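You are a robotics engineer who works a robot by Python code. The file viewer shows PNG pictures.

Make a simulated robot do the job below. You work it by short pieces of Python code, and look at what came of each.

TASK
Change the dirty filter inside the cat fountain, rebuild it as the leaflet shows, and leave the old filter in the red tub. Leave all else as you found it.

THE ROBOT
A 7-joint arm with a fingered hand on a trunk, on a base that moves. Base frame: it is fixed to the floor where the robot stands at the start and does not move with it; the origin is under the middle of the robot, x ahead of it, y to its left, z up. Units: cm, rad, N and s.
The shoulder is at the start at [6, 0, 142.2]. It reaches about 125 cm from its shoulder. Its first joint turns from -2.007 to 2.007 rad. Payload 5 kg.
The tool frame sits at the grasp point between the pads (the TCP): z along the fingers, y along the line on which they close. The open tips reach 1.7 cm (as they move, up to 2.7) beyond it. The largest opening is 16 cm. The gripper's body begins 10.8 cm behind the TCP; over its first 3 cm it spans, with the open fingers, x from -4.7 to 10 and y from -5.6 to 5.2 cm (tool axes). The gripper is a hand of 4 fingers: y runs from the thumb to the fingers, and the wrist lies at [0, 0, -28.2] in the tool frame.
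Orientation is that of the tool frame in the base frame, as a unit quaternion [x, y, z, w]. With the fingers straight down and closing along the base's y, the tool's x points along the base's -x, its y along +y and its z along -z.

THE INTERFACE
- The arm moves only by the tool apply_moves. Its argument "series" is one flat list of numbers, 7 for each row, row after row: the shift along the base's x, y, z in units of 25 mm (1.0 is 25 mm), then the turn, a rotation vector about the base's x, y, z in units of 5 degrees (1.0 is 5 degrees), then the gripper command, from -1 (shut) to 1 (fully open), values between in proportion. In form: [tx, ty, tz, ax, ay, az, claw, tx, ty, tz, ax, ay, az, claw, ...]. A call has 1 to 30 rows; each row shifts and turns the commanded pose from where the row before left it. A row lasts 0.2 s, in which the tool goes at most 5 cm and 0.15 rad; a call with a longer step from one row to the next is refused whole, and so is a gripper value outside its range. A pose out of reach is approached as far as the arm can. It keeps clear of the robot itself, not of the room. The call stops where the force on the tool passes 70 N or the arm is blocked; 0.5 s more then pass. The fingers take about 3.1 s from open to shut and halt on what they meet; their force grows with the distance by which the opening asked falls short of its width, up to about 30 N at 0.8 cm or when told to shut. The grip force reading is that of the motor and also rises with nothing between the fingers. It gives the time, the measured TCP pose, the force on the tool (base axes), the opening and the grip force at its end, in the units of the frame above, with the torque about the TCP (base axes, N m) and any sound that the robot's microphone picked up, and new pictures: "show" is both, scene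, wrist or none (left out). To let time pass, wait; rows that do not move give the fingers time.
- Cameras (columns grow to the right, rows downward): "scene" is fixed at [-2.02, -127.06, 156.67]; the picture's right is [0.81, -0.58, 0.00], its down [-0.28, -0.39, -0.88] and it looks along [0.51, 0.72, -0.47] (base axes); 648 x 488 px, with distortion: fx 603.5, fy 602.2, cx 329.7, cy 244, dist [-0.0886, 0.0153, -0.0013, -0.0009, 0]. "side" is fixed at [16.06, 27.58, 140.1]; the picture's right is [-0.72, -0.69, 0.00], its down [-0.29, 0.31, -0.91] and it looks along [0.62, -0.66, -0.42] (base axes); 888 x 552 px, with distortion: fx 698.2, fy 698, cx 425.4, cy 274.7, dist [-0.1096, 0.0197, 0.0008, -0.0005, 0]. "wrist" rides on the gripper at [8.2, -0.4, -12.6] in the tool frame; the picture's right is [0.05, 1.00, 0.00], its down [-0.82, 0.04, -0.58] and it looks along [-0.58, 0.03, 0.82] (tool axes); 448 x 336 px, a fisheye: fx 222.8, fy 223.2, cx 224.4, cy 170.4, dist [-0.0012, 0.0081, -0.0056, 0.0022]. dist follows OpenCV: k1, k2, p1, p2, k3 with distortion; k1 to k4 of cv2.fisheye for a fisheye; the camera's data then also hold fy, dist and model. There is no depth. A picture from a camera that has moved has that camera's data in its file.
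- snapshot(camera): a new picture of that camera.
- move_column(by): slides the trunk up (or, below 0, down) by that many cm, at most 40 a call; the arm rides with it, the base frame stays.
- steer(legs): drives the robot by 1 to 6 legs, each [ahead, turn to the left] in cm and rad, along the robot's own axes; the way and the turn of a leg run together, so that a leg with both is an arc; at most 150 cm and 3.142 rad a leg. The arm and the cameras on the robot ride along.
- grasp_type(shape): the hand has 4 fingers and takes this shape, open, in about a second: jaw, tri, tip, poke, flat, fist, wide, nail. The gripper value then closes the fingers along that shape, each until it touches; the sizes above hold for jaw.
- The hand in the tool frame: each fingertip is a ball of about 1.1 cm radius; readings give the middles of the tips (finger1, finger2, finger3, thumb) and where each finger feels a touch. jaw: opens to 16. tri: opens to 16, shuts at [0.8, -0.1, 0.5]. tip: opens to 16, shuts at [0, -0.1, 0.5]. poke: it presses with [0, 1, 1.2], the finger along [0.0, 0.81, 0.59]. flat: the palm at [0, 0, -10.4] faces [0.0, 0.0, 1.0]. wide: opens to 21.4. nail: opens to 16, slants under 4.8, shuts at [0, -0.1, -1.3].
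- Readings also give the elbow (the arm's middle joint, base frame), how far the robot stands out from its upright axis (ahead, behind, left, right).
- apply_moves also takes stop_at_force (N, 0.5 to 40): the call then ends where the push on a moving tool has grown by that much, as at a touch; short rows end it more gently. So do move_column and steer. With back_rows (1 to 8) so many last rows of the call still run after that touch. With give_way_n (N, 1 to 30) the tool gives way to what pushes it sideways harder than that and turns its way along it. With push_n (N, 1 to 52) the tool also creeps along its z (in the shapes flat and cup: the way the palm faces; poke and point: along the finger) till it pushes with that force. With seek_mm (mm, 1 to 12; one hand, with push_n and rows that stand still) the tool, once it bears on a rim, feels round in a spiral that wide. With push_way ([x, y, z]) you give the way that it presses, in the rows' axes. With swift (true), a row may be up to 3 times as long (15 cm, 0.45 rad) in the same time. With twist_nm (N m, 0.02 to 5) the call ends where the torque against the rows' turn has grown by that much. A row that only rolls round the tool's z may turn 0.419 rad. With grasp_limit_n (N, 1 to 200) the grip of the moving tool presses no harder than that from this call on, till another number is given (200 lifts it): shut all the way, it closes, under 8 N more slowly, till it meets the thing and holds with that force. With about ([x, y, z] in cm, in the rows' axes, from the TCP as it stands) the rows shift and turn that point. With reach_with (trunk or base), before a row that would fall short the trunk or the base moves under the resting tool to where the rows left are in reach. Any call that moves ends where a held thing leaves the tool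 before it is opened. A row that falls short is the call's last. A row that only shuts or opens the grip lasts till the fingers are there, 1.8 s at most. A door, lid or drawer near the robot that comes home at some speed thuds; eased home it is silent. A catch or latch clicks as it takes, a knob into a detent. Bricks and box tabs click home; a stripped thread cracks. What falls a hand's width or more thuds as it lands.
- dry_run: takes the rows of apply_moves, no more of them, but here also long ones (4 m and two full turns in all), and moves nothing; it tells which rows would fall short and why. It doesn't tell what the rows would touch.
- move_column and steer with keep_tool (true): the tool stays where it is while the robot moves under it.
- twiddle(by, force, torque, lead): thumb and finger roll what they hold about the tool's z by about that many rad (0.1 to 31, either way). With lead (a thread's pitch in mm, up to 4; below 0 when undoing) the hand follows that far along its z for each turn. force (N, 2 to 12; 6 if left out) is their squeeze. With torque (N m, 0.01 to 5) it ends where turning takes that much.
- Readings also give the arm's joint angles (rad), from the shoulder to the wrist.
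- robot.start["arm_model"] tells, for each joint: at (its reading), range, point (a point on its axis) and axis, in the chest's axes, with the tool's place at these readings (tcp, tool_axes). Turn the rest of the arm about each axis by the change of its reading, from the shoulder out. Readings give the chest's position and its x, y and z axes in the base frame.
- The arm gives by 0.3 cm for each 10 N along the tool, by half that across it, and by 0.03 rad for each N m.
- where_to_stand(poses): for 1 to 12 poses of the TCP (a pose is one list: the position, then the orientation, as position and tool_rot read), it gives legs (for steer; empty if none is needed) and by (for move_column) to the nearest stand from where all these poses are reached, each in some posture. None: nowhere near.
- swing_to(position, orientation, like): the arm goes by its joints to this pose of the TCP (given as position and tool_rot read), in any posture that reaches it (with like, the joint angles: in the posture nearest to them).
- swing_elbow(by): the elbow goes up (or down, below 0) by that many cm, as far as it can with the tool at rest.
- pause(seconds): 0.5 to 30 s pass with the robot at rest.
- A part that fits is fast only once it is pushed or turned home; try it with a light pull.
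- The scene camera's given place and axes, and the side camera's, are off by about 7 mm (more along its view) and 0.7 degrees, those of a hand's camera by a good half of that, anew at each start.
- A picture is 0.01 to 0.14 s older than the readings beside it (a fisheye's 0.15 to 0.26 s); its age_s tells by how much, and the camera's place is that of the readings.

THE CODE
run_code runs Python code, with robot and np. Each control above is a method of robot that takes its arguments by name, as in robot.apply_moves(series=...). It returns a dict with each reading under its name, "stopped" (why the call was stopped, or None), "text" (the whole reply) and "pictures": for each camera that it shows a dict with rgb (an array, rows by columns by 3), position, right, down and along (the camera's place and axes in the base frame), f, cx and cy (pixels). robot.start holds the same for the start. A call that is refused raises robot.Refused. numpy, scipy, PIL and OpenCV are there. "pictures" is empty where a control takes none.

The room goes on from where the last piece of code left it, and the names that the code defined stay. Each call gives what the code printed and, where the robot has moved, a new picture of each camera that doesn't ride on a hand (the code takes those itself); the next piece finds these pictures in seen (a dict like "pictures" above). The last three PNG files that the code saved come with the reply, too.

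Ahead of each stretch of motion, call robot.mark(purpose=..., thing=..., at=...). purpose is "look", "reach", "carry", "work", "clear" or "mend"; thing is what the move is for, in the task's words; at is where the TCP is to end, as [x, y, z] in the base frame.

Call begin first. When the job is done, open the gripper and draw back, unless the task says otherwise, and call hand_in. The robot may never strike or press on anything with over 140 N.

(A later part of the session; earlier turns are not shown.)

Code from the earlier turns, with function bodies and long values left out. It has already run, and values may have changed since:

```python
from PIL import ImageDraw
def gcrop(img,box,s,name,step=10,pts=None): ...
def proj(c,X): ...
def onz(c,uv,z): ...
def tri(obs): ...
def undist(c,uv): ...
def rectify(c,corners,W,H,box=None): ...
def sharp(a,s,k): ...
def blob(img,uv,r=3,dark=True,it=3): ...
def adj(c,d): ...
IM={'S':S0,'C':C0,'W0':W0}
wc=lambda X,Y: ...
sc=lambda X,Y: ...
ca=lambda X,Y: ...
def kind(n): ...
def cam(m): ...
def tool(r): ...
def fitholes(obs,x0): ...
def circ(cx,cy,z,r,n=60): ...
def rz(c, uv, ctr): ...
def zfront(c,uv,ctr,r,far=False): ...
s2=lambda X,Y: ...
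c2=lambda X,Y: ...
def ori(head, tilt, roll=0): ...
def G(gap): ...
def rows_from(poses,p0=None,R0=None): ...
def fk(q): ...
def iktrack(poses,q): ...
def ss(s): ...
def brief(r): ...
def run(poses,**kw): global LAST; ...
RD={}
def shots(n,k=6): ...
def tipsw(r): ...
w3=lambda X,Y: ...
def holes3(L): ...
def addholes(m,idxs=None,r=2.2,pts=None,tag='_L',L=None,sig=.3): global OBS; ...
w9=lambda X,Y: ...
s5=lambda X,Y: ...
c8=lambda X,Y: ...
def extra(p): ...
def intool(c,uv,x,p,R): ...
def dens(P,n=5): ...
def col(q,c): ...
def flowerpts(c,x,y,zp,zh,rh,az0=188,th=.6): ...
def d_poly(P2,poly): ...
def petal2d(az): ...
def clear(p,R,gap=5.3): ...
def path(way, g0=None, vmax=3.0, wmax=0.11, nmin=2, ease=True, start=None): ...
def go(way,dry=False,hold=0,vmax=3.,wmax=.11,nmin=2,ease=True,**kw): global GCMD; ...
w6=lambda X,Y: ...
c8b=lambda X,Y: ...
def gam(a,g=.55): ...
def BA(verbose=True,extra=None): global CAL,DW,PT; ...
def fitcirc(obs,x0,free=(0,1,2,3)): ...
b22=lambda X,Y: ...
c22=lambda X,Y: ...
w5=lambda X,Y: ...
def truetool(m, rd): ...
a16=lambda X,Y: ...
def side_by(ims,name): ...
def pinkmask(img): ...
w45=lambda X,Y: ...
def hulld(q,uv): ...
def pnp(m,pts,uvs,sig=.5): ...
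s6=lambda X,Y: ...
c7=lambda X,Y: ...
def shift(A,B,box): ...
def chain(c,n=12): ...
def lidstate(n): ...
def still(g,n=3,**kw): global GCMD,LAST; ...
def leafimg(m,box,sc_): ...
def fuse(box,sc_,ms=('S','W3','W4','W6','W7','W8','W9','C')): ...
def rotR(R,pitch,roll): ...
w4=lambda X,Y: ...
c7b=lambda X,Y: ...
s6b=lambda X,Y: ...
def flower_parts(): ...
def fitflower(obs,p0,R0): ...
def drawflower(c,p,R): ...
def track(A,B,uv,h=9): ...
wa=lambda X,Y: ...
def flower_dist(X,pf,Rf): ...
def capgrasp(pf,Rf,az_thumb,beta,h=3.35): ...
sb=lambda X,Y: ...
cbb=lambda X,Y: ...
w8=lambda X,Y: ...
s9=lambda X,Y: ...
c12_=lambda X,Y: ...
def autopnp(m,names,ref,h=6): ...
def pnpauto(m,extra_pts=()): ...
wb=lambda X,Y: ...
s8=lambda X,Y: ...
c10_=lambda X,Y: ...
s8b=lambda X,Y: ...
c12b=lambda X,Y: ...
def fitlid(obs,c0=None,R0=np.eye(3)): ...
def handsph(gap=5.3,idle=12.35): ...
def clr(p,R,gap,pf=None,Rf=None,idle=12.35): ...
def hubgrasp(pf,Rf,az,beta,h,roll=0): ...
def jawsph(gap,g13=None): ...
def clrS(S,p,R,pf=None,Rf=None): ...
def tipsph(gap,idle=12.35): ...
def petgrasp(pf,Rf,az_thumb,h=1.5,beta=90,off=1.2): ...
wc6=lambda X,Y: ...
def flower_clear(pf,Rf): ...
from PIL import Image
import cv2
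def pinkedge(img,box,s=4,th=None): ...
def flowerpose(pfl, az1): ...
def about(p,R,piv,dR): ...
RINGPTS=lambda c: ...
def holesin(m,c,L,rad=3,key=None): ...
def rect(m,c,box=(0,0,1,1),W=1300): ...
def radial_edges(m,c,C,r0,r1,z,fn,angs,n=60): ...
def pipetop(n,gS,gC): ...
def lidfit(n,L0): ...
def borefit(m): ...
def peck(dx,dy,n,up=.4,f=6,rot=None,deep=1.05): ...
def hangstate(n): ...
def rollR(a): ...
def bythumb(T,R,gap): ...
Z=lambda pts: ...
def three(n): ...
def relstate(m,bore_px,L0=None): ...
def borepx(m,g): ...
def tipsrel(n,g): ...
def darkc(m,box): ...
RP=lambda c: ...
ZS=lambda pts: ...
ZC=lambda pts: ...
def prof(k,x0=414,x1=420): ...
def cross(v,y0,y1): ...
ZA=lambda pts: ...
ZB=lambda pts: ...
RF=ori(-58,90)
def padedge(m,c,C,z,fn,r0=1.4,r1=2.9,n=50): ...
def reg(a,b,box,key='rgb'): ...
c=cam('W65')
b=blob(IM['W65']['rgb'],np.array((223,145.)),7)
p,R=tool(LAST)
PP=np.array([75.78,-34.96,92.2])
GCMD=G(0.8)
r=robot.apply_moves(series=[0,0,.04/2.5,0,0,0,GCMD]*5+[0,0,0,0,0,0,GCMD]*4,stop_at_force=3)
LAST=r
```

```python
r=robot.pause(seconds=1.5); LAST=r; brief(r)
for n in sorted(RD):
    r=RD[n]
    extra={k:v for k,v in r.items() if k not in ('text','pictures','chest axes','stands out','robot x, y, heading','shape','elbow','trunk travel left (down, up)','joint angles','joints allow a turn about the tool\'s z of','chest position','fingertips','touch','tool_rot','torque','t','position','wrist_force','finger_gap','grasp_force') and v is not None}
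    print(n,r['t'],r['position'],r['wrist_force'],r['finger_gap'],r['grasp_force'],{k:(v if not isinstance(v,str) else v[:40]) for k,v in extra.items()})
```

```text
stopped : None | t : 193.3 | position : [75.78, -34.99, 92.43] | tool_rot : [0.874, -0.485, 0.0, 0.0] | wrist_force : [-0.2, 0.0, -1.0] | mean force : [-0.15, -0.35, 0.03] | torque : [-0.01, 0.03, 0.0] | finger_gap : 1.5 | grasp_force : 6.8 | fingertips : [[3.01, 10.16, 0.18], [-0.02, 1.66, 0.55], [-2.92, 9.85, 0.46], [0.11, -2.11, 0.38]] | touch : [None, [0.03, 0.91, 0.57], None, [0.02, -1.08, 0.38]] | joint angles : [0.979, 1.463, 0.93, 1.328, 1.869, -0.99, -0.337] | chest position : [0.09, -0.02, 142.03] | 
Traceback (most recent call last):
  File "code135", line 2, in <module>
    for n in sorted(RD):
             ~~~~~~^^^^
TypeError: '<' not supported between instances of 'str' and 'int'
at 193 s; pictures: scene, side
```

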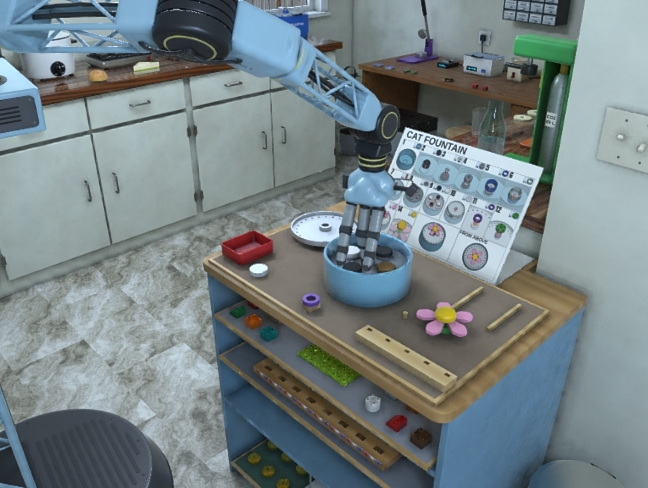

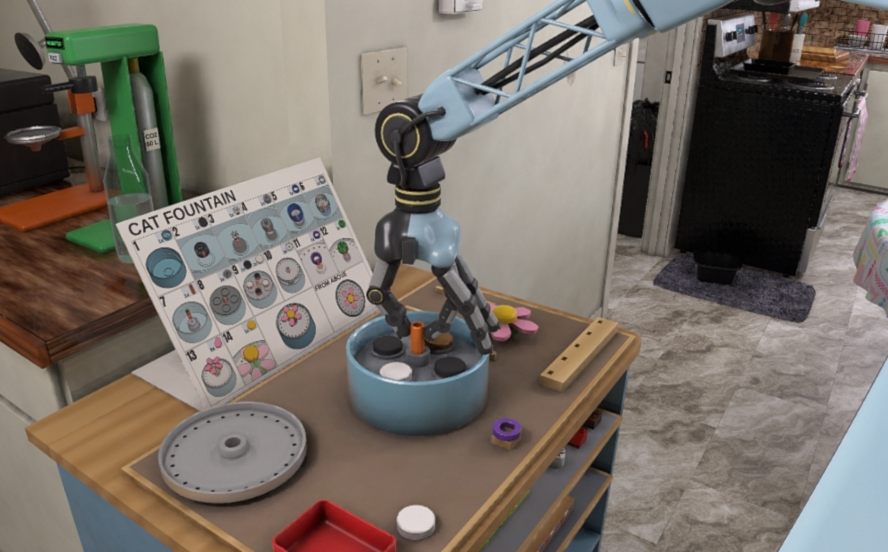

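```python
shots(68)
for n in [k for k in RD if isinstance(k,int)]:
    r=RD[n]
    extra={k:v for k,v in r.items() if k not in ('text','pictures','chest axes','stands out','robot x, y, heading','shape','elbow','trunk travel left (down, up)','joint angles','joints allow a turn about the tool\'s z of','chest position','fingertips','touch','tool_rot','torque','t','position','wrist_force','finger_gap','grasp_force') and v is not None}
    print(n,r['t'],r['position'],r['wrist_force'],r['finger_gap'],r['grasp_force'],{k:(v if not isinstance(v,str) else v[:30]) for k,v in extra.items()})
for n in (65,67,68):
    a=IM['S%d'%n]['rgb'].astype(float)
    print(n,np.round(a[319:331,416:419,0].mean(1)),reg('S65','S%d'%n,(411,321,423,331)),reg('S65','S%d'%n,(378,358,416,380)))
```

```text
2 10.2 [54.06, -37.81, 98.55] [0.0, 1.0, -0.3] 6.84 0.1 {}
3 12.9 [68.63, -30.9, 93.3] [1.2, 0.3, -0.5] 7.49 0.1 {}
4 16.6 [75.26, -34.38, 92.74] [0.0, 0.0, -0.2] 7.49 0.1 {}
5 18.8 [75.58, -34.81, 92.64] [0.2, -1.6, 0.9] 2.95 19.8 {'mean force': [0.89, -1.41, 0.9], 'heard': 'pop, pop'}
6 19.8 [75.52, -34.97, 92.67] [-2.0, -3.1, 1.6] 2.01 19.7 {'mean force': [-1.82, -2.83, 2.42]}
7 21.7 [75.4, -34.83, 93.19] [-1.5, -2.9, 4.9] 1.97 19.9 {'mean force': [-1.63, -1.64, 3.86]}
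8 23.3 [75.67, -35.09, 92.49] [-3.5, -0.3, 7.9] 1.97 20.0 {'mean force': [-3.58, -0.85, 7.52]}
9 24.8 [75.67, -35.09, 92.5] [-3.2, -1.1, 7.3] 1.9 8.3 {'mean force': [-2.97, -0.66, 7.86]}
10 27.4 [75.94, -34.94, 92.63] [0.9, 0.7, 1.4] 1.66 2.3 {'mean force': [0.21, 0.39, 2.06]}
11 29.5 [75.94, -34.97, 92.58] [-0.3, 0.1, 0.1] 3.77 0.1 {'mean force': [0.14, -0.02, 1.11]}
12 30.5 [75.87, -35.07, 92.49] [0.3, 0.6, -0.9] 3.64 0.0 {'mean force': [-0.03, 0.26, 0.33]}
13 34.8 [81.56, -35.79, 97.27] [-0.1, -0.2, -0.4] 5.94 0.0 {}
14 36.8 [81.33, -36.33, 93.91] [-0.1, 0.2, -0.4] 5.98 0.1 {}
15 38.6 [81.13, -36.36, 93.99] [1.2, -1.8, 3.0] 4.13 4.0 {'mean force': [1.33, -1.16, 2.39]}
16 41.5 [81.13, -36.44, 95.94] [0.9, 0.0, 1.3] 2.0 2.7 {'mean force': [0.19, -0.59, 1.03]}
17 44.8 [80.2, -37.96, 96.55] [-0.5, -0.5, 0.9] 7.11 0.3 {}
18 47.8 [79.28, -37.26, 93.01] [0.9, -0.4, 0.7] 11.95 0.1 {}
19 51.4 [79.02, -37.18, 92.74] [0.7, 0.7, 0.3] 8.9 0.0 {'mean force': [1.19, 0.8, 0.17]}
20 57.9 [79.01, -37.18, 92.73] [1.1, 0.1, 0.6] 8.81 4.1 {'mean force': [0.19, 0.25, -0.08]}
21 66.1 [79.77, -38.16, 99.17] [0.5, 0.6, -1.2] 8.68 4.3 {'heard': 'pop'}
22 66.1 [79.77, -38.16, 99.17] [0.5, 0.6, -1.2] 8.68 4.3 {'heard': 'pop'}
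23 70.7 [77.06, -59.84, 84.28] [0.1, -0.3, 0.1] 8.65 3.6 {'mean force': [0.09, -0.05, -0.9]}
24 72.8 [77.06, -59.8, 83.47] [0.0, 0.0, -1.1] 8.32 0.1 {'stopped': 'stopped in row 8: the force on', 'stopped in row 8': 'the force on the tool changed '}
25 74.0 [77.09, -59.81, 83.49] [-0.5, 0.6, 0.1] 11.67 0.0 {'mean force': [0.02, -0.15, -0.21]}
26 77.8 [75.8, -34.93, 94.11] [-0.5, 0.4, 0.2] 5.6 0.1 {'mean force': [0.37, -0.09, -0.76]}
27 80.7 [75.73, -34.99, 91.2] [0.0, -0.1, -0.2] 3.45 12.0 {}
28 82.0 [75.72, -34.97, 91.83] [0.0, 0.2, -3.7] 3.38 12.6 {'mean force': [0.03, -0.16, -3.08]}
29 84.2 [75.88, -34.97, 90.87] [-0.4, 1.2, 6.2] 3.38 12.1 {}
30 88.8 [75.74, -35.05, 95.15] [0.2, 0.4, 0.3] 0.0 12.6 {'mean force': [0.27, 0.09, 0.07]}
31 91.2 [75.78, -35.29, 94.4] [-0.1, -1.7, 3.5] 0.0 11.2 {'stopped': 'stopped in row 10: the force o', 'stopped in row 10': 'the force on the tool changed '}
32 96.9 [75.68, -35.03, 91.55] [-0.8, 0.4, -2.5] 3.29 11.6 {'mean force': [0.43, -0.06, -2.88]}
33 98.8 [75.56, -34.46, 91.69] [0.0, 0.1, -2.7] 3.26 18.0 {'mean force': [-0.01, 0.8, -3.27]}
34 100.1 [75.47, -34.21, 91.92] [0.2, -2.1, -3.0] 3.32 17.6 {'mean force': [-0.16, -2.67, -3.03]}
35 101.3 [75.49, -34.21, 92.38] [0.4, -2.8, -2.3] 3.32 18.3 {}
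36 105.0 [75.81, -35.05, 91.68] [0.4, 1.2, 0.8] 3.35 18.1 {'stopped': 'stopped in row 6: the force on', 'stopped in row 6': 'the force on the tool changed '}
37 105.9 [75.7, -34.78, 91.92] [-0.4, 0.4, -3.5] 3.35 18.6 {}
38 107.4 [75.61, -34.69, 91.67] [0.2, 0.3, 0.2] 3.29 17.6 {'stopped': 'stopped in row 4: the force on', 'stopped in row 4': 'the force on the tool changed '}
39 110.2 [75.62, -34.76, 91.84] [-0.2, 0.4, 0.6] 3.23 17.9 {'stopped': 'stopped in row 5: the force on', 'stopped in row 5': 'the force on the tool changed '}
40 113.5 [75.53, -34.87, 91.61] [-1.3, 0.5, 3.8] 3.22 17.9 {'stopped': 'stopped in row 10: the force o', 'stopped in row 10': 'the force on the tool changed '}
41 114.7 [75.74, -34.81, 92.35] [-1.4, 0.3, -3.3] 3.21 17.6 {'mean force': [0.09, 0.31, -3.37]}
42 115.5 [75.72, -34.94, 92.12] [-0.4, 0.0, -3.7] 3.21 18.4 {'mean force': [-0.01, 0.14, -3.21]}
43 117.7 [75.84, -34.86, 91.12] [0.4, -0.8, 5.2] 3.21 18.2 {}
44 121.9 [75.76, -34.31, 93.06] [0.8, 0.1, -1.0] 4.81 0.0 {'mean force': [0.02, 0.13, 0.23]}
45 124.0 [75.33, -33.89, 92.82] [0.6, 0.2, 2.2] 2.76 4.6 {}
46 129.1 [75.33, -33.87, 92.81] [0.4, -0.6, 1.0] 2.78 4.8 {'mean force': [-0.15, 0.04, 2.03]}
47 134.4 [75.98, -34.17, 92.32] [-0.7, 0.3, -0.3] 3.88 0.0 {'mean force': [-0.04, 0.23, -0.13]}
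48 135.1 [75.58, -34.19, 92.3] [0.0, -0.3, -0.1] 3.88 0.1 {'mean force': [-0.24, 0.02, -0.01]}
49 140.3 [75.53, -34.22, 92.28] [-0.5, 3.0, -0.1] 2.85 17.1 {'mean force': [-0.11, 1.97, -0.54]}
50 141.7 [75.65, -34.33, 92.24] [0.6, 0.9, -0.6] 2.8 16.5 {'mean force': [-0.12, 0.87, -0.05]}
51 143.2 [75.69, -34.41, 92.27] [-0.7, 1.4, 1.2] 2.63 30.1 {'mean force': [-0.05, 1.38, 0.27], 'heard': 'pop'}
52 146.4 [75.67, -35.07, 91.41] [0.3, 0.5, -0.1] 4.85 0.0 {'mean force': [0.2, -0.07, 0.12]}
53 149.5 [75.76, -34.82, 91.75] [-0.1, 0.4, -0.8] 3.46 9.9 {'mean force': [0.41, 0.18, 0.29]}
54 153.4 [59.65, -35.28, 84.58] [-0.4, 0.5, 0.1] 3.4 9.6 {'mean force': [0.07, -0.23, -0.18]}
55 155.3 [59.61, -35.1, 83.15] [-0.6, 0.9, 1.1] 3.38 9.9 {'stopped': 'stopped in row 7: the force on', 'stopped in row 7': 'the force on the tool changed '}
56 157.0 [59.61, -35.11, 83.11] [0.7, 0.3, -0.2] 5.25 0.1 {'mean force': [0.11, 0.09, 0.74]}
57 161.2 [75.81, -34.84, 92.94] [1.0, 0.4, 0.8] 5.02 0.0 {'mean force': [0.1, -0.12, -0.34]}
58 164.8 [75.84, -35.09, 90.7] [-0.7, 1.8, 1.0] 3.22 7.6 {'mean force': [-0.23, 0.49, 0.63]}
59 166.6 [75.77, -34.89, 91.51] [0.8, -0.8, -1.4] 2.82 4.9 {'mean force': [-0.04, -0.13, -1.46]}
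60 169.3 [75.63, -34.83, 96.58] [0.9, 0.1, -2.2] 2.69 7.9 {'mean force': [0.05, -0.01, -1.19]}
61 174.7 [82.86, -7.81, 84.39] [-0.9, -0.3, 0.2] 2.66 7.3 {'stopped': 'stopped in row 5: the force on', 'stopped in row 5': 'the force on the tool changed '}
62 181.4 [75.54, -34.97, 95.37] [0.1, -0.6, 0.1] 0.0 0.0 {'mean force': [-0.2, -0.18, -0.32]}
63 183.7 [75.56, -35.01, 94.36] [-0.4, -0.5, 5.8] 0.0 12.5 {'stopped': 'stopped in row 9: the force on', 'stopped in row 9': 'the force on the tool changed '}
64 183.7 [75.56, -35.01, 94.36] [-0.4, -0.5, 5.8] 0.0 12.5 {'stopped': 'stopped in row 9: the force on', 'stopped in row 9': 'the force on the tool changed '}
65 185.2 [75.62, -35.06, 95.03] [0.9, -0.3, 0.0] 2.96 0.2 {}
66 188.9 [75.67, -35.06, 92.11] [-0.5, 0.1, 0.5] 1.55 2.1 {'mean force': [-0.01, -0.03, 0.0]}
67 191.8 [75.76, -35.02, 92.31] [-0.5, -0.7, 0.7] 1.5 7.3 {'mean force': [-0.12, 0.31, -0.09]}
68 193.3 [75.78, -34.99, 92.43] [-0.2, 0.0, -1.0] 1.5 6.8 {'mean force': [-0.15, -0.35, 0.03]}
65 [ 85.  85.  88. 104. 120. 101.  83.  79.  92. 144. 193. 189.] (array([0., 0.]), 0.0) (array([0., 0.]), 0.1)
67 [ 82.  92. 114. 124.  99.  80.  76. 102. 169. 200. 180. 169.] (array([ 0.58, -1.15]), 10.8) (array([-0.05,  0.16]), 7.6)
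68 [ 82.  93. 114. 114.  91.  81.  81. 110. 175. 200. 175. 167.] (array([ 0.32, -1.57]), 10.7) (array([-0.03,  0.12]), 7.7)
at 193 s; pictures: none, as the robot has not moved
```

```python
def strip(ns,box,s,name,pre='S',rows=1,g=None):
    ims=[gcrop(IM[pre+str(n)]['rgb'] if g is None else gam(IM[pre+str(n)]['rgb'],g),box,s,None,step=10) for n in ns]
    for i,n in zip(ims,ns): ImageDraw.Draw(i).text((i.width-30,i.height-14),str(n),fill=(255,0,0))
    c=int(np.ceil(len(ims)/rows)); o=Image.new('RGB',(c*ims[0].width,rows*ims[0].height))
    for k,i in enumerate(ims): o.paste(i,((k%c)*i.width,(k//c)*i.height))
    o.save(name)
strip([26,27,28,29,30,31,32,33,35,41,42,43],(398,312,438,368),8,'s.png',rows=3)
strip([0,4,5,6,7,8,11,12],(388,290,448,368),6,'c.png',rows=2)
```

```text
at 193 s; pictures: s.png, c.png
```

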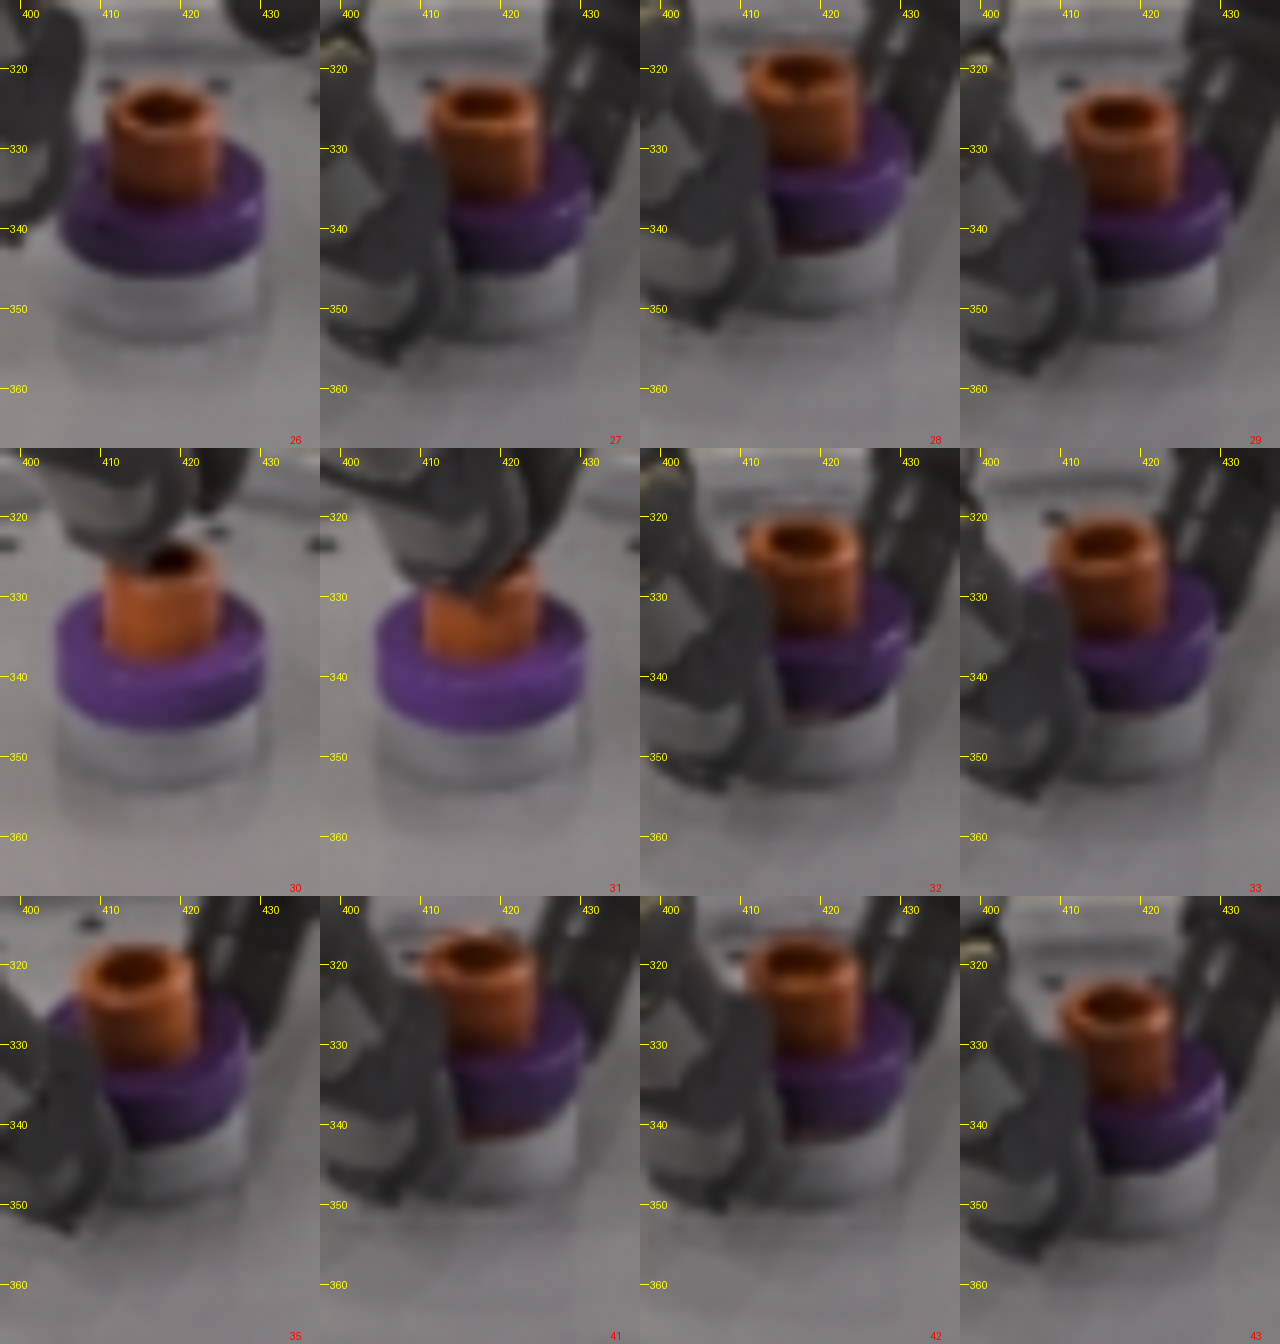

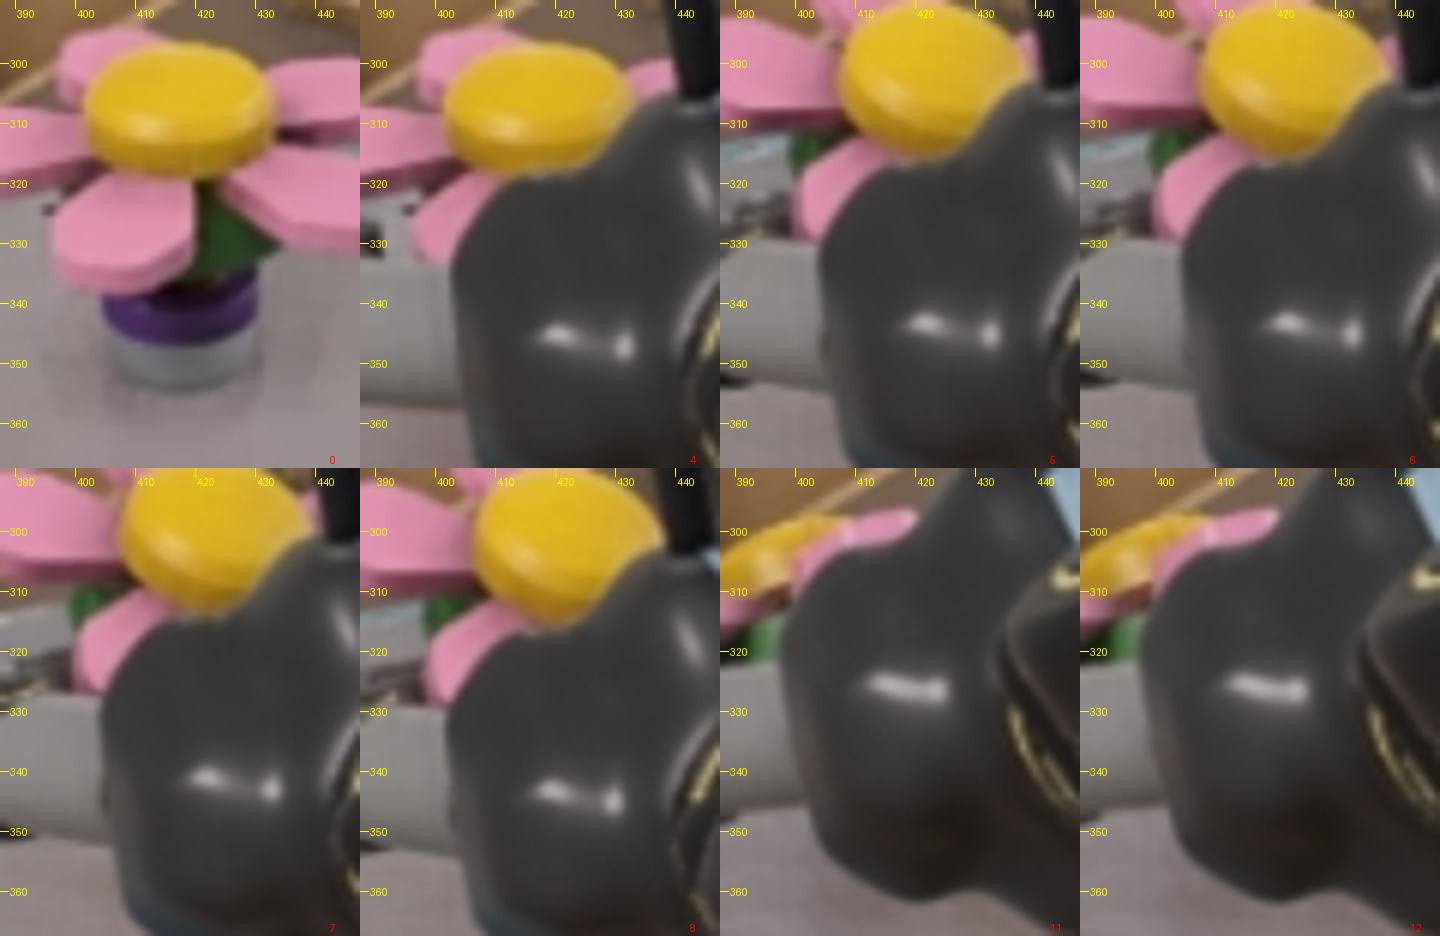

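```python
cS,cC=cam('S'),cam('C')
# leaflet corners
cs={'TL':((116.3,223.3),(405.3,127.0)),'TR':((320.2,158.0),(543.7,167.5))}
P={}
for k,(a,b) in cs.items():
    P[k],e=tri([(cS,np.array(a)),(cC,np.array(b))]); print(k,P[k],e)
# finished-picture cap, from-above cap
for k,(a,b) in {'cap1':((290.8,313.6),(435.2,229.0)),'cap2':((350.5,298.0),(475.2,256.7)),'s5':((295.5,213.0),(491.0,186.0)),'s14':((251.0,353.0),(401.8,225.0))}.items():
    P[k],e=tri([(cS,np.array(a)),(cC,np.array(b))]); print(k,P[k],e)
A=np.array(list(P.values())); c0=A.mean(0); nrm=np.linalg.svd(A-c0)[2][2]; nrm*=-np.sign(nrm[0]); print(nrm,(A-c0)@nrm)
eu=P['TR']-P['TL']; LW=np.linalg.norm(eu); eu/=LW; eu-=nrm*(eu@nrm); ev=np.cross(eu,nrm); ev*=-np.sign(ev[2]); print(LW,eu,ev)
LO=P['TL']-nrm*((P['TL']-c0)@nrm)
for k in P: print(k,((P[k]-LO)@eu).round(1),((P[k]-LO)@ev).round(1))
res=[]
for m in IM:
    if m[0]=='W' and m[1]!='h':
        c=cam(m); out=[]
        for u,v in ((17,8),(3,15)):
            X=LO+eu*u+ev*v; q=proj(c,[X,X+eu,X+ev]); 
            out.append((q[0].round(0).tolist(),round(np.linalg.norm(q[1]-q[0]),1),round(np.linalg.norm(q[2]-q[0]),1)))
        print(m,out)
```

```text
-0.038]), array([-0.014,  0.027])]
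s5 [110.079 -40.087  99.491] [array([0.053, 0.137]), array([ 0.037, -0.097])]
s14 [ 98.591 -21.422  84.338] [array([-0.015, -0.032]), array([-0.01 ,  0.018])]
[-0.859 -0.125  0.497] [ 0.005  0.006  0.034 -0.002 -0.021 -0.022]
42.0314572370198 [ 0.144 -0.99  -0.001] [-0.492 -0.07  -0.868]
TL -0.0 0.0
TR 42.0 0.0
cap1 21.1 22.9
cap2 34.5 25.5
s5 31.1 7.9
s14 11.0 25.4
W0 [([279.0, 348.0], np.float64(2.5), np.float64(2.1)), ([312.0, 327.0], np.float64(2.4), np.float64(2.2))]
W2 [([214.0, 18.0], np.float64(3.6), np.float64(3.2)), ([162.0, 40.0], np.float64(3.5), np.float64(3.3))]
W3 [([108.0, -8.0], np.float64(5.4), np.float64(4.5)), ([43.0, 52.0], np.float64(5.5), np.float64(5.2))]
W4 [([87.0, -3.0], np.float64(6.3), np.float64(5.3)), ([16.0, 72.0], np.float64(6.1), np.float64(6.1))]
W5 [([84.0, -3.0], np.float64(6.4), np.float64(5.4)), ([12.0, 72.0], np.float64(6.1), np.float64(6.1))]
W6 [([84.0, -2.0], np.float64(6.4), np.float64(5.4)), ([12.0, 72.0], np.float64(6.1), np.float64(6.1))]
W7 [([85.0, -0.0], np.float64(6.3), np.float64(5.4)), ([13.0, 74.0], np.float64(6.0), np.float64(6.1))]
W8 [([81.0, -3.0], np.float64(6.4), np.float64(5.4)), ([8.0, 72.0], np.float64(6.1), np.float64(6.2))]
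W9 [([81.0, -3.0], np.float64(6.4), np.float64(5.4)), ([8.0, 72.0], np.float64(6.1), np.float64(6.2))]
W10 [([75.0, -25.0], np.float64(7.0), np.float64(5.8)), ([1.0, 59.0], np.float64(6.5), np.float64(6.4))]
W11 [([75.0, -26.0], np.float64(7.0), np.float64(5.8)), ([0.0, 59.0], np.float64(6.5), np.float64(6.4))]
W12 [([75.0, -31.0], np.float64(7.1), np.float64(5.9)), ([-1.0, 55.0], np.float64(6.6), np.float64(6.5))]
W13 [([-109.0, -22.0], np.float64(15.7), np.float64(14.3)), ([-66.0, 126.0], np.float64(7.0), np.float64(7.5))]
W14 [([-162.0, -33.0], np.float64(18.7), np.float64(19.0)), ([-92.0, 134.0], np.float64(7.3), np.float64(8.3))]
W15 [([-159.0, -31.0], np.float64(18.5), np.float64(18.7)), ([-90.0, 134.0], np.float64(7.2), np.float64(8.2))]
W16 [([-126.0, -30.0], np.float64(16.5), np.float64(15.7)), ([-78.0, 125.0], np.float64(7.1), np.float64(7.7))]
W17 [([-111.0, 85.0], np.float64(9.5), np.float64(11.0)), ([-27.0, 133.0], np.float64(4.2), np.float64(6.6))]
W18 [([-154.0, 109.0], np.float64(11.2), np.float64(12.5)), ([-48.0, 148.0], np.float64(4.3), np.float64(7.1))]
W19 [([-157.0, 110.0], np.float64(11.4), np.float64(12.6)), ([-50.0, 150.0], np.float64(4.4), np.float64(7.1))]
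W20 [([-158.0, 110.0], np.float64(11.4), np.float64(12.6)), ([-50.0, 150.0], np.float64(4.4), np.float64(7.1))]
W21 [([-36.0, 37.0], np.float64(9.2), np.float64(7.7)), ([-16.0, 143.0], np.float64(5.5), np.float64(5.8))]
W22 [([-36.0, 37.0], np.float64(9.2), np.float64(7.7)), ([-16.0, 143.0], np.float64(5.5), np.float64(5.8))]
W23 [([-179.0, -43.0], np.float64(8.1), np.float64(10.8)), ([-134.0, 59.0], np.float64(3.8), np.float64(6.1))]
W24 [([-210.0, -37.0], np.float64(8.8), np.float64(12.3)), ([-147.0, 66.0], np.float64(3.9), np.float64(6.5))]
W25 [([-209.0, -37.0], np.float64(8.7), np.float64(12.3)), ([-147.0, 66.0], np.float64(3.9), np.float64(6.5))]
W26 [([179.0, -361.0], np.float64(21.9), np.float64(26.4)), ([13.0, -162.0], np.float64(10.9), np.float64(11.4))]
W27 [([178.0, -455.0], np.float64(27.3), np.float64(36.7)), ([-18.0, -190.0], np.float64(12.5), np.float64(14.7))]
W28 [([178.0, -425.0], np.float64(25.6), np.float64(33.4)), ([-10.0, -182.0], np.float64(12.1), np.float64(13.7))]
W29 [([174.0, -461.0], np.float64(27.8), np.float64(37.6)), ([-21.0, -189.0], np.float64(12.5), np.float64(14.8))]
W30 [([185.0, -331.0], np.float64(19.9), np.float64(22.7)), ([24.0, -158.0], np.float64(10.4), np.float64(10.6))]
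W31 [([176.0, -349.0], np.float64(21.0), np.float64(24.8)), ([15.0, -160.0], np.float64(10.6), np.float64(11.1))]
W32 [([181.0, -451.0], np.float64(27.2), np.float64(36.5)), ([-15.0, -189.0], np.float64(12.5), np.float64(14.5))]
W33 [([206.0, -452.0], np.float64(27.4), np.float64(36.3)), ([-25.0, -204.0], np.float64(13.8), np.float64(16.4))]
W34 [([226.0, -454.0], np.float64(27.8), np.float64(36.3)), ([-34.0, -220.0], np.float64(15.0), np.float64(18.3))]
W35 [([225.0, -433.0], np.float64(26.6), np.float64(34.1)), ([-27.0, -213.0], np.float64(14.6), np.float64(17.4))]
W36 [([173.0, -453.0], np.float64(27.3), np.float64(36.8)), ([-17.0, -187.0], np.float64(12.3), np.float64(14.4))]
W37 [([181.0, -451.0], np.float64(27.3), np.float64(36.6)), ([-14.0, -188.0], np.float64(12.4), np.float64(14.5))]
W38 [([183.0, -457.0], np.float64(27.4), np.float64(37.0)), ([-14.0, -191.0], np.float64(12.5), np.float64(14.6))]
W39 [([172.0, -439.0], np.float64(26.5), np.float64(35.2)), ([-11.0, -181.0], np.float64(12.0), np.float64(13.8))]
W40 [([172.0, -449.0], np.float64(27.0), np.float64(36.2)), ([-16.0, -185.0], np.float64(12.3), np.float64(14.2))]
W41 [([178.0, -424.0], np.float64(25.4), np.float64(33.3)), ([-7.0, -181.0], np.float64(12.0), np.float64(13.5))]
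W42 [([185.0, -427.0], np.float64(25.6), np.float64(33.5)), ([-10.0, -186.0], np.float64(12.3), np.float64(14.0))]
W43 [([183.0, -463.0], np.float64(27.9), np.float64(37.7)), ([-20.0, -194.0], np.float64(12.8), np.float64(15.2))]
W44 [([289.0, -410.0], np.float64(27.7), np.float64(29.8)), ([-97.0, -327.0], np.float64(24.7), np.float64(33.0))]
W45 [([299.0, -415.0], np.float64(28.2), np.float64(30.2)), ([-97.0, -339.0], np.float64(25.6), np.float64(34.3))]
W46 [([300.0, -415.0], np.float64(28.3), np.float64(30.2)), ([-96.0, -340.0], np.float64(25.6), np.float64(34.3))]
W47 [([278.0, -441.0], np.float64(29.6), np.float64(33.9)), ([-88.0, -296.0], np.float64(21.7), np.float64(29.4))]
W48 [([283.0, -441.0], np.float64(29.5), np.float64(33.7)), ([-85.0, -300.0], np.float64(21.8), np.float64(29.6))]
W49 [([275.0, -446.0], np.float64(29.8), np.float64(34.3)), ([-90.0, -296.0], np.float64(21.5), np.float64(29.4))]
W50 [([260.0, -446.0], np.float64(28.9), np.float64(34.5)), ([-73.0, -271.0], np.float64(19.2), np.float64(25.6))]
W51 [([258.0, -443.0], np.float64(28.5), np.float64(34.3)), ([-65.0, -262.0], np.float64(18.5), np.float64(24.3))]
W52 [([180.0, -455.0], np.float64(27.4), np.float64(36.9)), ([-18.0, -190.0], np.float64(12.6), np.float64(14.8))]
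W53 [([183.0, -439.0], np.float64(26.4), np.float64(35.0)), ([-14.0, -187.0], np.float64(12.4), np.float64(14.3))]
W54 [([278.0, -844.0], np.float64(32.6), np.float64(47.5)), ([-35.0, -489.0], np.float64(19.4), np.float64(29.4))]
W55 [([289.0, -896.0], np.float64(34.8), np.float64(50.2)), ([-47.0, -518.0], np.float64(20.7), np.float64(31.6))]
W56 [([289.0, -899.0], np.float64(35.0), np.float64(50.4)), ([-48.0, -519.0], np.float64(20.8), np.float64(31.7))]
W57 [([180.0, -387.0], np.float64(23.3), np.float64(29.1)), ([6.0, -170.0], np.float64(11.3), np.float64(12.2))]
W58 [([163.0, -461.0], np.float64(27.8), np.float64(37.5)), ([-16.0, -184.0], np.float64(12.0), np.float64(14.1))]
W59 [([169.0, -439.0], np.float64(26.4), np.float64(34.9)), ([-8.0, -180.0], np.float64(11.8), np.float64(13.5))]
W60 [([194.0, -304.0], np.float64(18.2), np.float64(19.7)), ([33.0, -153.0], np.float64(10.2), np.float64(10.0))]
W61 [([719.0, -16.0], np.float64(12.2), np.float64(24.1)), ([531.0, -163.0], np.float64(24.6), np.float64(32.2))]
W62 [([-91.0, 95.0], np.float64(9.1), np.float64(8.2)), ([-21.0, 173.0], np.float64(5.4), np.float64(6.0))]
W63 [([-98.0, 100.0], np.float64(9.3), np.float64(8.3)), ([-24.0, 177.0], np.float64(5.4), np.float64(6.0))]
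W64 [([-98.0, 100.0], np.float64(9.3), np.float64(8.3)), ([-24.0, 177.0], np.float64(5.4), np.float64(6.0))]
W65 [([-94.0, 95.0], np.float64(9.2), np.float64(8.2)), ([-23.0, 173.0], np.float64(5.4), np.float64(6.0))]
W66 [([-116.0, 108.0], np.float64(9.9), np.float64(8.7)), ([-35.0, 186.0], np.float64(5.5), np.float64(6.2))]
W67 [([-114.0, 107.0], np.float64(9.8), np.float64(8.7)), ([-33.0, 185.0], np.float64(5.5), np.float64(6.2))]
W68 [([-114.0, 107.0], np.float64(9.9), np.float64(8.7)), ([-33.0, 185.0], np.float64(5.5), np.float64(6.2))]
at 193 s; pictures: none, as the robot has not moved
```

```python
def rect(c,img,u0,u1,v0,v1,s):
    us,vs=np.meshgrid(np.arange(u0,u1,1/s),np.arange(v0,v1,1/s))
    X=LO+us[...,None]*eu+vs[...,None]*ev
    q=proj(c,X.reshape(-1,3)).reshape(us.shape+(2,)).astype(np.float32)
    return cv2.remap(img.astype(np.float32),q[...,0],q[...,1],cv2.INTER_LANCZOS4)
accS=np.mean([robot.snapshot(camera='side')['pictures']['side']['rgb'].astype(np.float32) for i in range(16)],0)
accC=np.mean([robot.snapshot(camera='scene')['pictures']['scene']['rgb'].astype(np.float32) for i in range(16)],0)
def rl(img,sig,it=12):
    e=img.copy()+1e-3
    for i in range(it):
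        b=cv2.GaussianBlur(e,(0,0),sig); e*=cv2.GaussianBlur(img/(b+1e-3),(0,0),sig)
    return e
dS=rl(accS,.7); dC=rl(accC,.6)
a=rect(cS,dS,6.5,28.5,3,12,60); b=rect(cC,dC,6.5,28.5,3,12,60)
Image.fromarray(gam(np.clip(np.r_[a,b],0,255).astype(np.uint8),.8)).save('s.png')
a=np.concatenate([rect(cS,dS,27.5,42,3,12,60),rect(cS,dS,0,8,11,20,60)],1); b=np.concatenate([rect(cC,dC,27.5,42,3,12,60),rect(cam('W3'),IM['W3']['rgb'],0,8,11,20,60)],1)
Image.fromarray(gam(np.clip(np.r_[a,b],0,255).astype(np.uint8),.8)).save('c.png')
a=rect(cam('W4'),IM['W4']['rgb'],0,42,3,28,32)
Image.fromarray(gam(np.clip(a,0,255).astype(np.uint8),.9)).save('w.png')
```

```text
at 193 s; pictures: s.png, c.png, w.png
```

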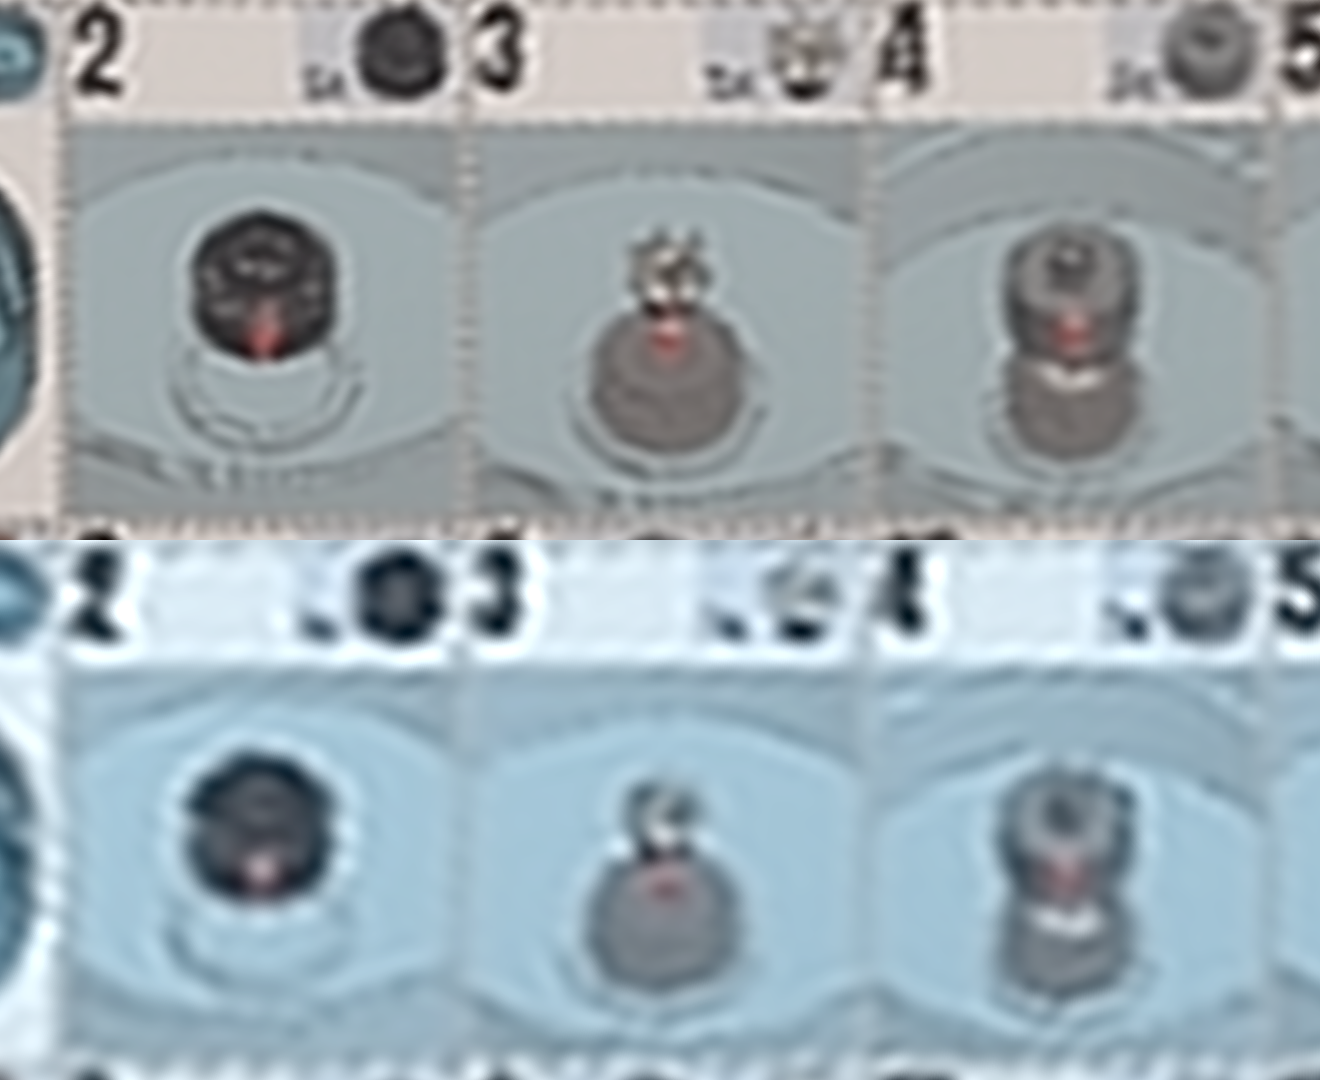

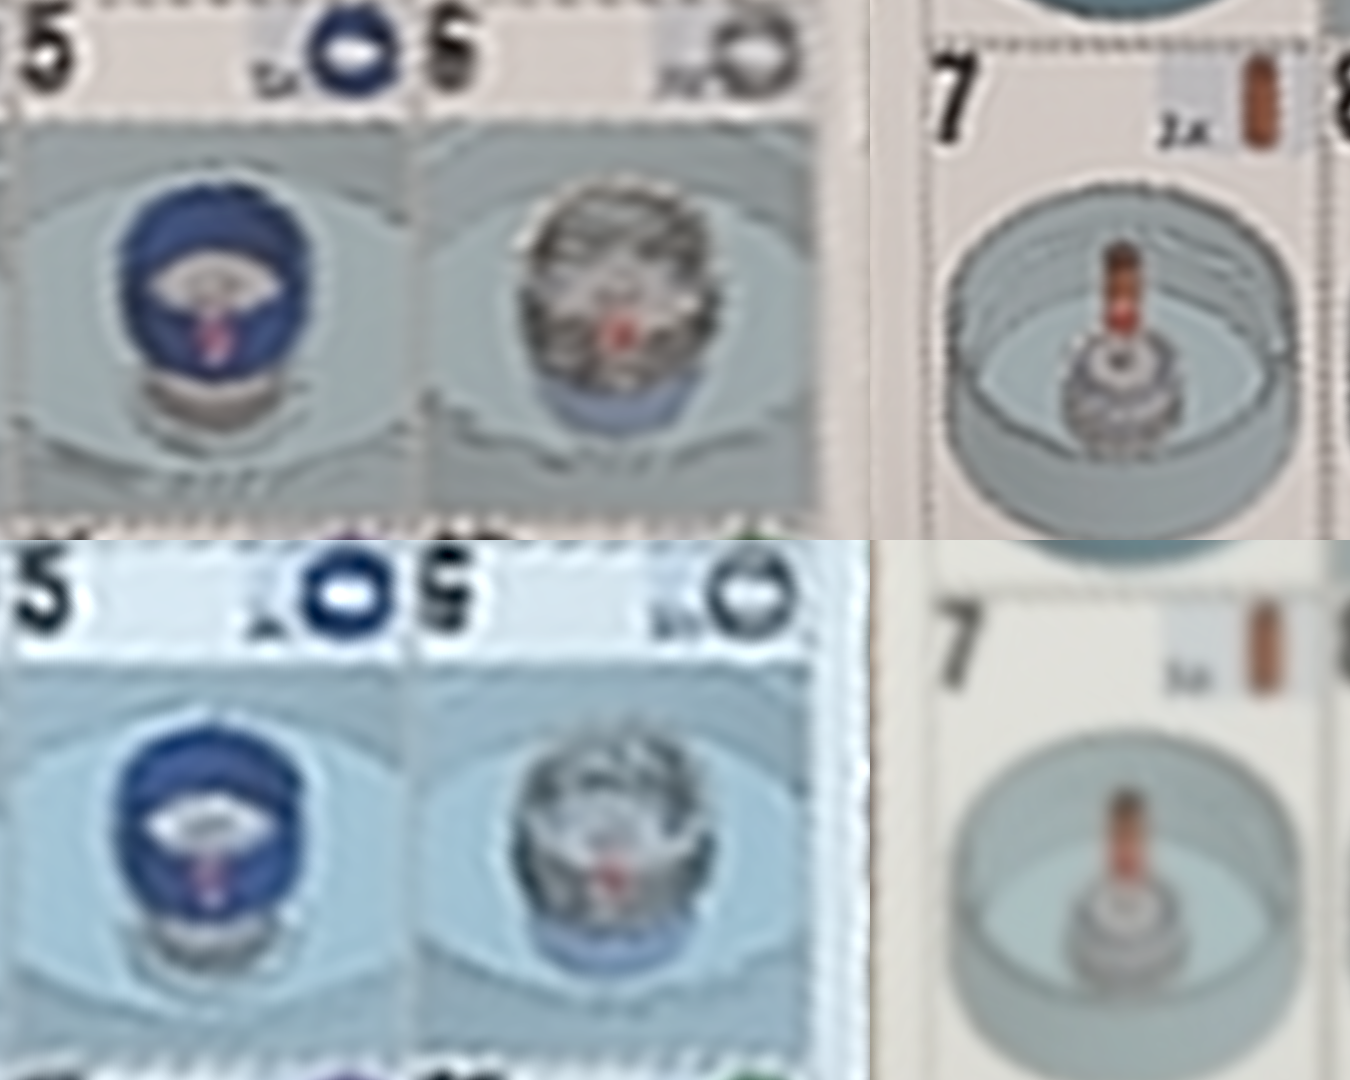

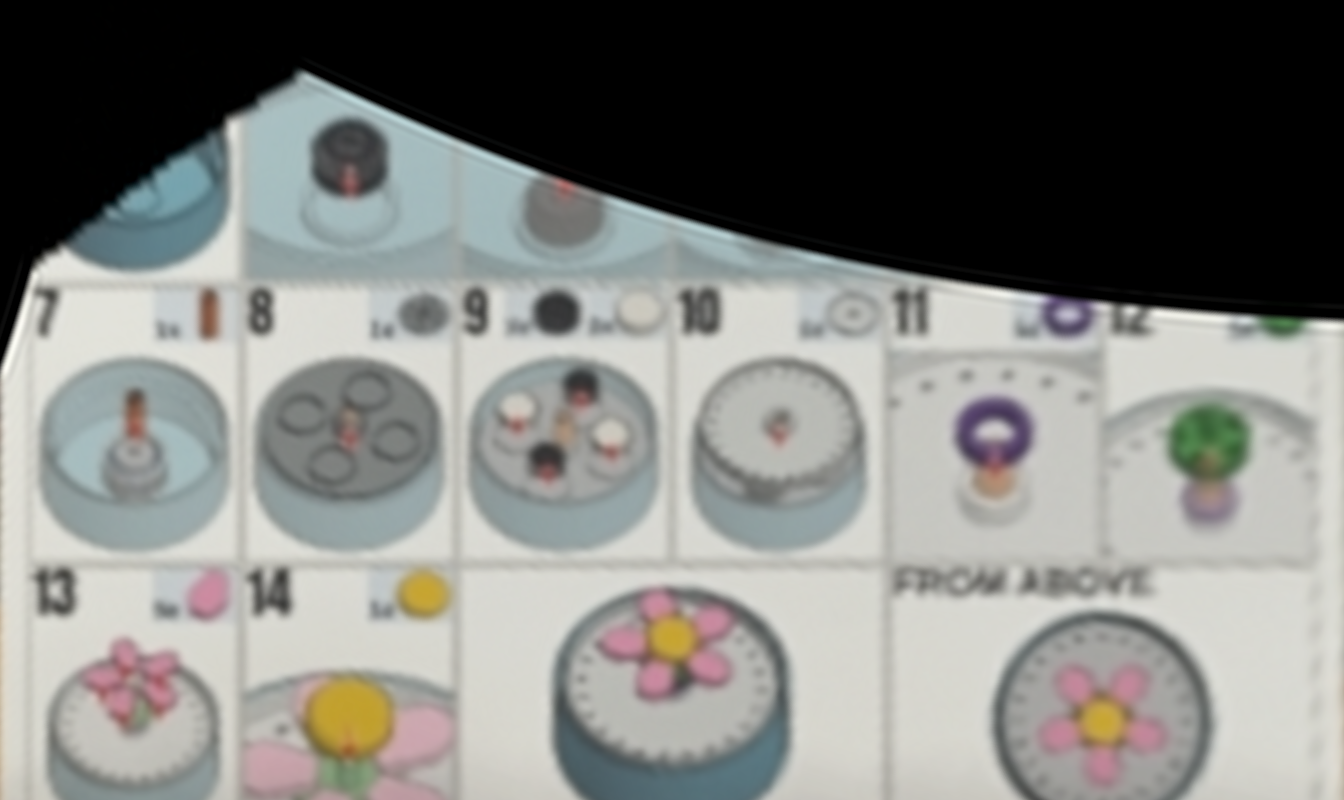

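```python
strip([13,17,23,26,30,44,47,48,50,51,52,57],(398,312,438,368),8,'s.png',rows=3)
def edges(n):
    a=IM['S%d'%n]['rgb'].astype(float)
    # bore centre
    g=a[316:332,413:423].sum(2); 
    b=blob(IM['S%d'%n]['rgb'],np.array((417.3,325.)),2.5)
    return np.round(b,2)
for n in (13,14,17,18,21,23,25,26,27,29,43,44,47,48,52,54,55,56,57,58,59,61,62,65,66,67,68):
    a=IM['S%d'%n]['rgb'].astype(float)
    print(n,edges(n),np.round(a[341:351,418:422,1].mean(1)))
print(0,np.round(IM['S0']['rgb'].astype(float)[341:351,418:422,1].mean(1)))
```

```text
13 [415.79 325.08] [ 43.  42.  42.  42.  47.  71.  99. 103. 106. 108.]
14 [415.89 325.19] [ 47.  42.  43.  44.  47.  68.  98. 101. 105. 108.]
17 [415.23 325.59] [ 48.  44.  42.  42.  43.  55.  84.  97. 100. 103.]
18 [415.2  325.59] [ 48.  43.  42.  42.  42.  54.  83.  96.  99. 102.]
21 [416.57 325.31] [ 50.  43.  43.  42.  42.  68. 107. 103. 101. 103.]
23 [416.81 325.28] [ 51.  43.  42.  42.  43.  68. 107. 103. 102. 103.]
25 [416.83 325.27] [ 52.  42.  42.  42.  42.  66. 104. 102. 101. 103.]
26 [417.29 325.26] [35. 34. 34. 34. 34. 56. 92. 93. 92. 94.]
27 [417.03 324.7 ] [24. 24. 24. 23. 29. 52. 74. 76. 74. 74.]
29 [416.76 325.82] [25. 24. 24. 23. 22. 29. 52. 68. 69. 69.]
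43 [416.02 325.32] [24. 24. 24. 23. 23. 44. 80. 81. 77. 76.]
44 [417.29 325.21] [27. 26. 25. 25. 24. 44. 76. 77. 76. 77.]
47 [417.44 325.27] [29. 29. 28. 28. 28. 41. 68. 77. 78. 79.]
48 [417.05 325.25] [28. 28. 27. 26. 25. 38. 66. 75. 76. 77.]
52 [416.85 325.23] [25. 25. 25. 25. 33. 58. 78. 81. 78. 78.]
54 [416.48 325.31] [ 60.  52.  53.  80. 112. 118. 116. 113. 110. 108.]
55 [416.73 325.28] [ 62.  56.  56.  83. 115. 120. 117. 113. 110. 108.]
56 [416.69 325.26] [ 61.  56.  56.  84. 115. 120. 116. 112. 110. 108.]
57 [416.85 325.22] [38. 31. 28. 56. 85. 91. 97. 96. 94. 93.]
58 [417.45 323.97] [24. 16. 28. 65. 74. 76. 75. 73. 71. 70.]
59 [417.09 324.79] [62. 72. 75. 73. 70. 68. 66. 61. 56. 63.]
61 [417.51 324.75] [61. 60. 59. 60. 60. 60. 60. 60. 60. 59.]
62 [416.96 324.79] [74. 71. 70. 71. 71. 70. 71. 72. 72. 70.]
65 [416.05 325.95] [76. 76. 74. 74. 71. 70. 70. 69. 68. 66.]
66 [416.24 325.84] [66. 65. 64. 65. 66. 65. 65. 64. 64. 62.]
67 [416.25 324.63] [66. 65. 65. 66. 66. 67. 67. 68. 69. 68.]
68 [415.68 324.38] [66. 65. 65. 66. 66. 66. 67. 68. 68. 67.]
0 [21. 30. 32. 32. 31. 32. 57. 91. 96. 97.]
at 193 s; pictures: s.png
```

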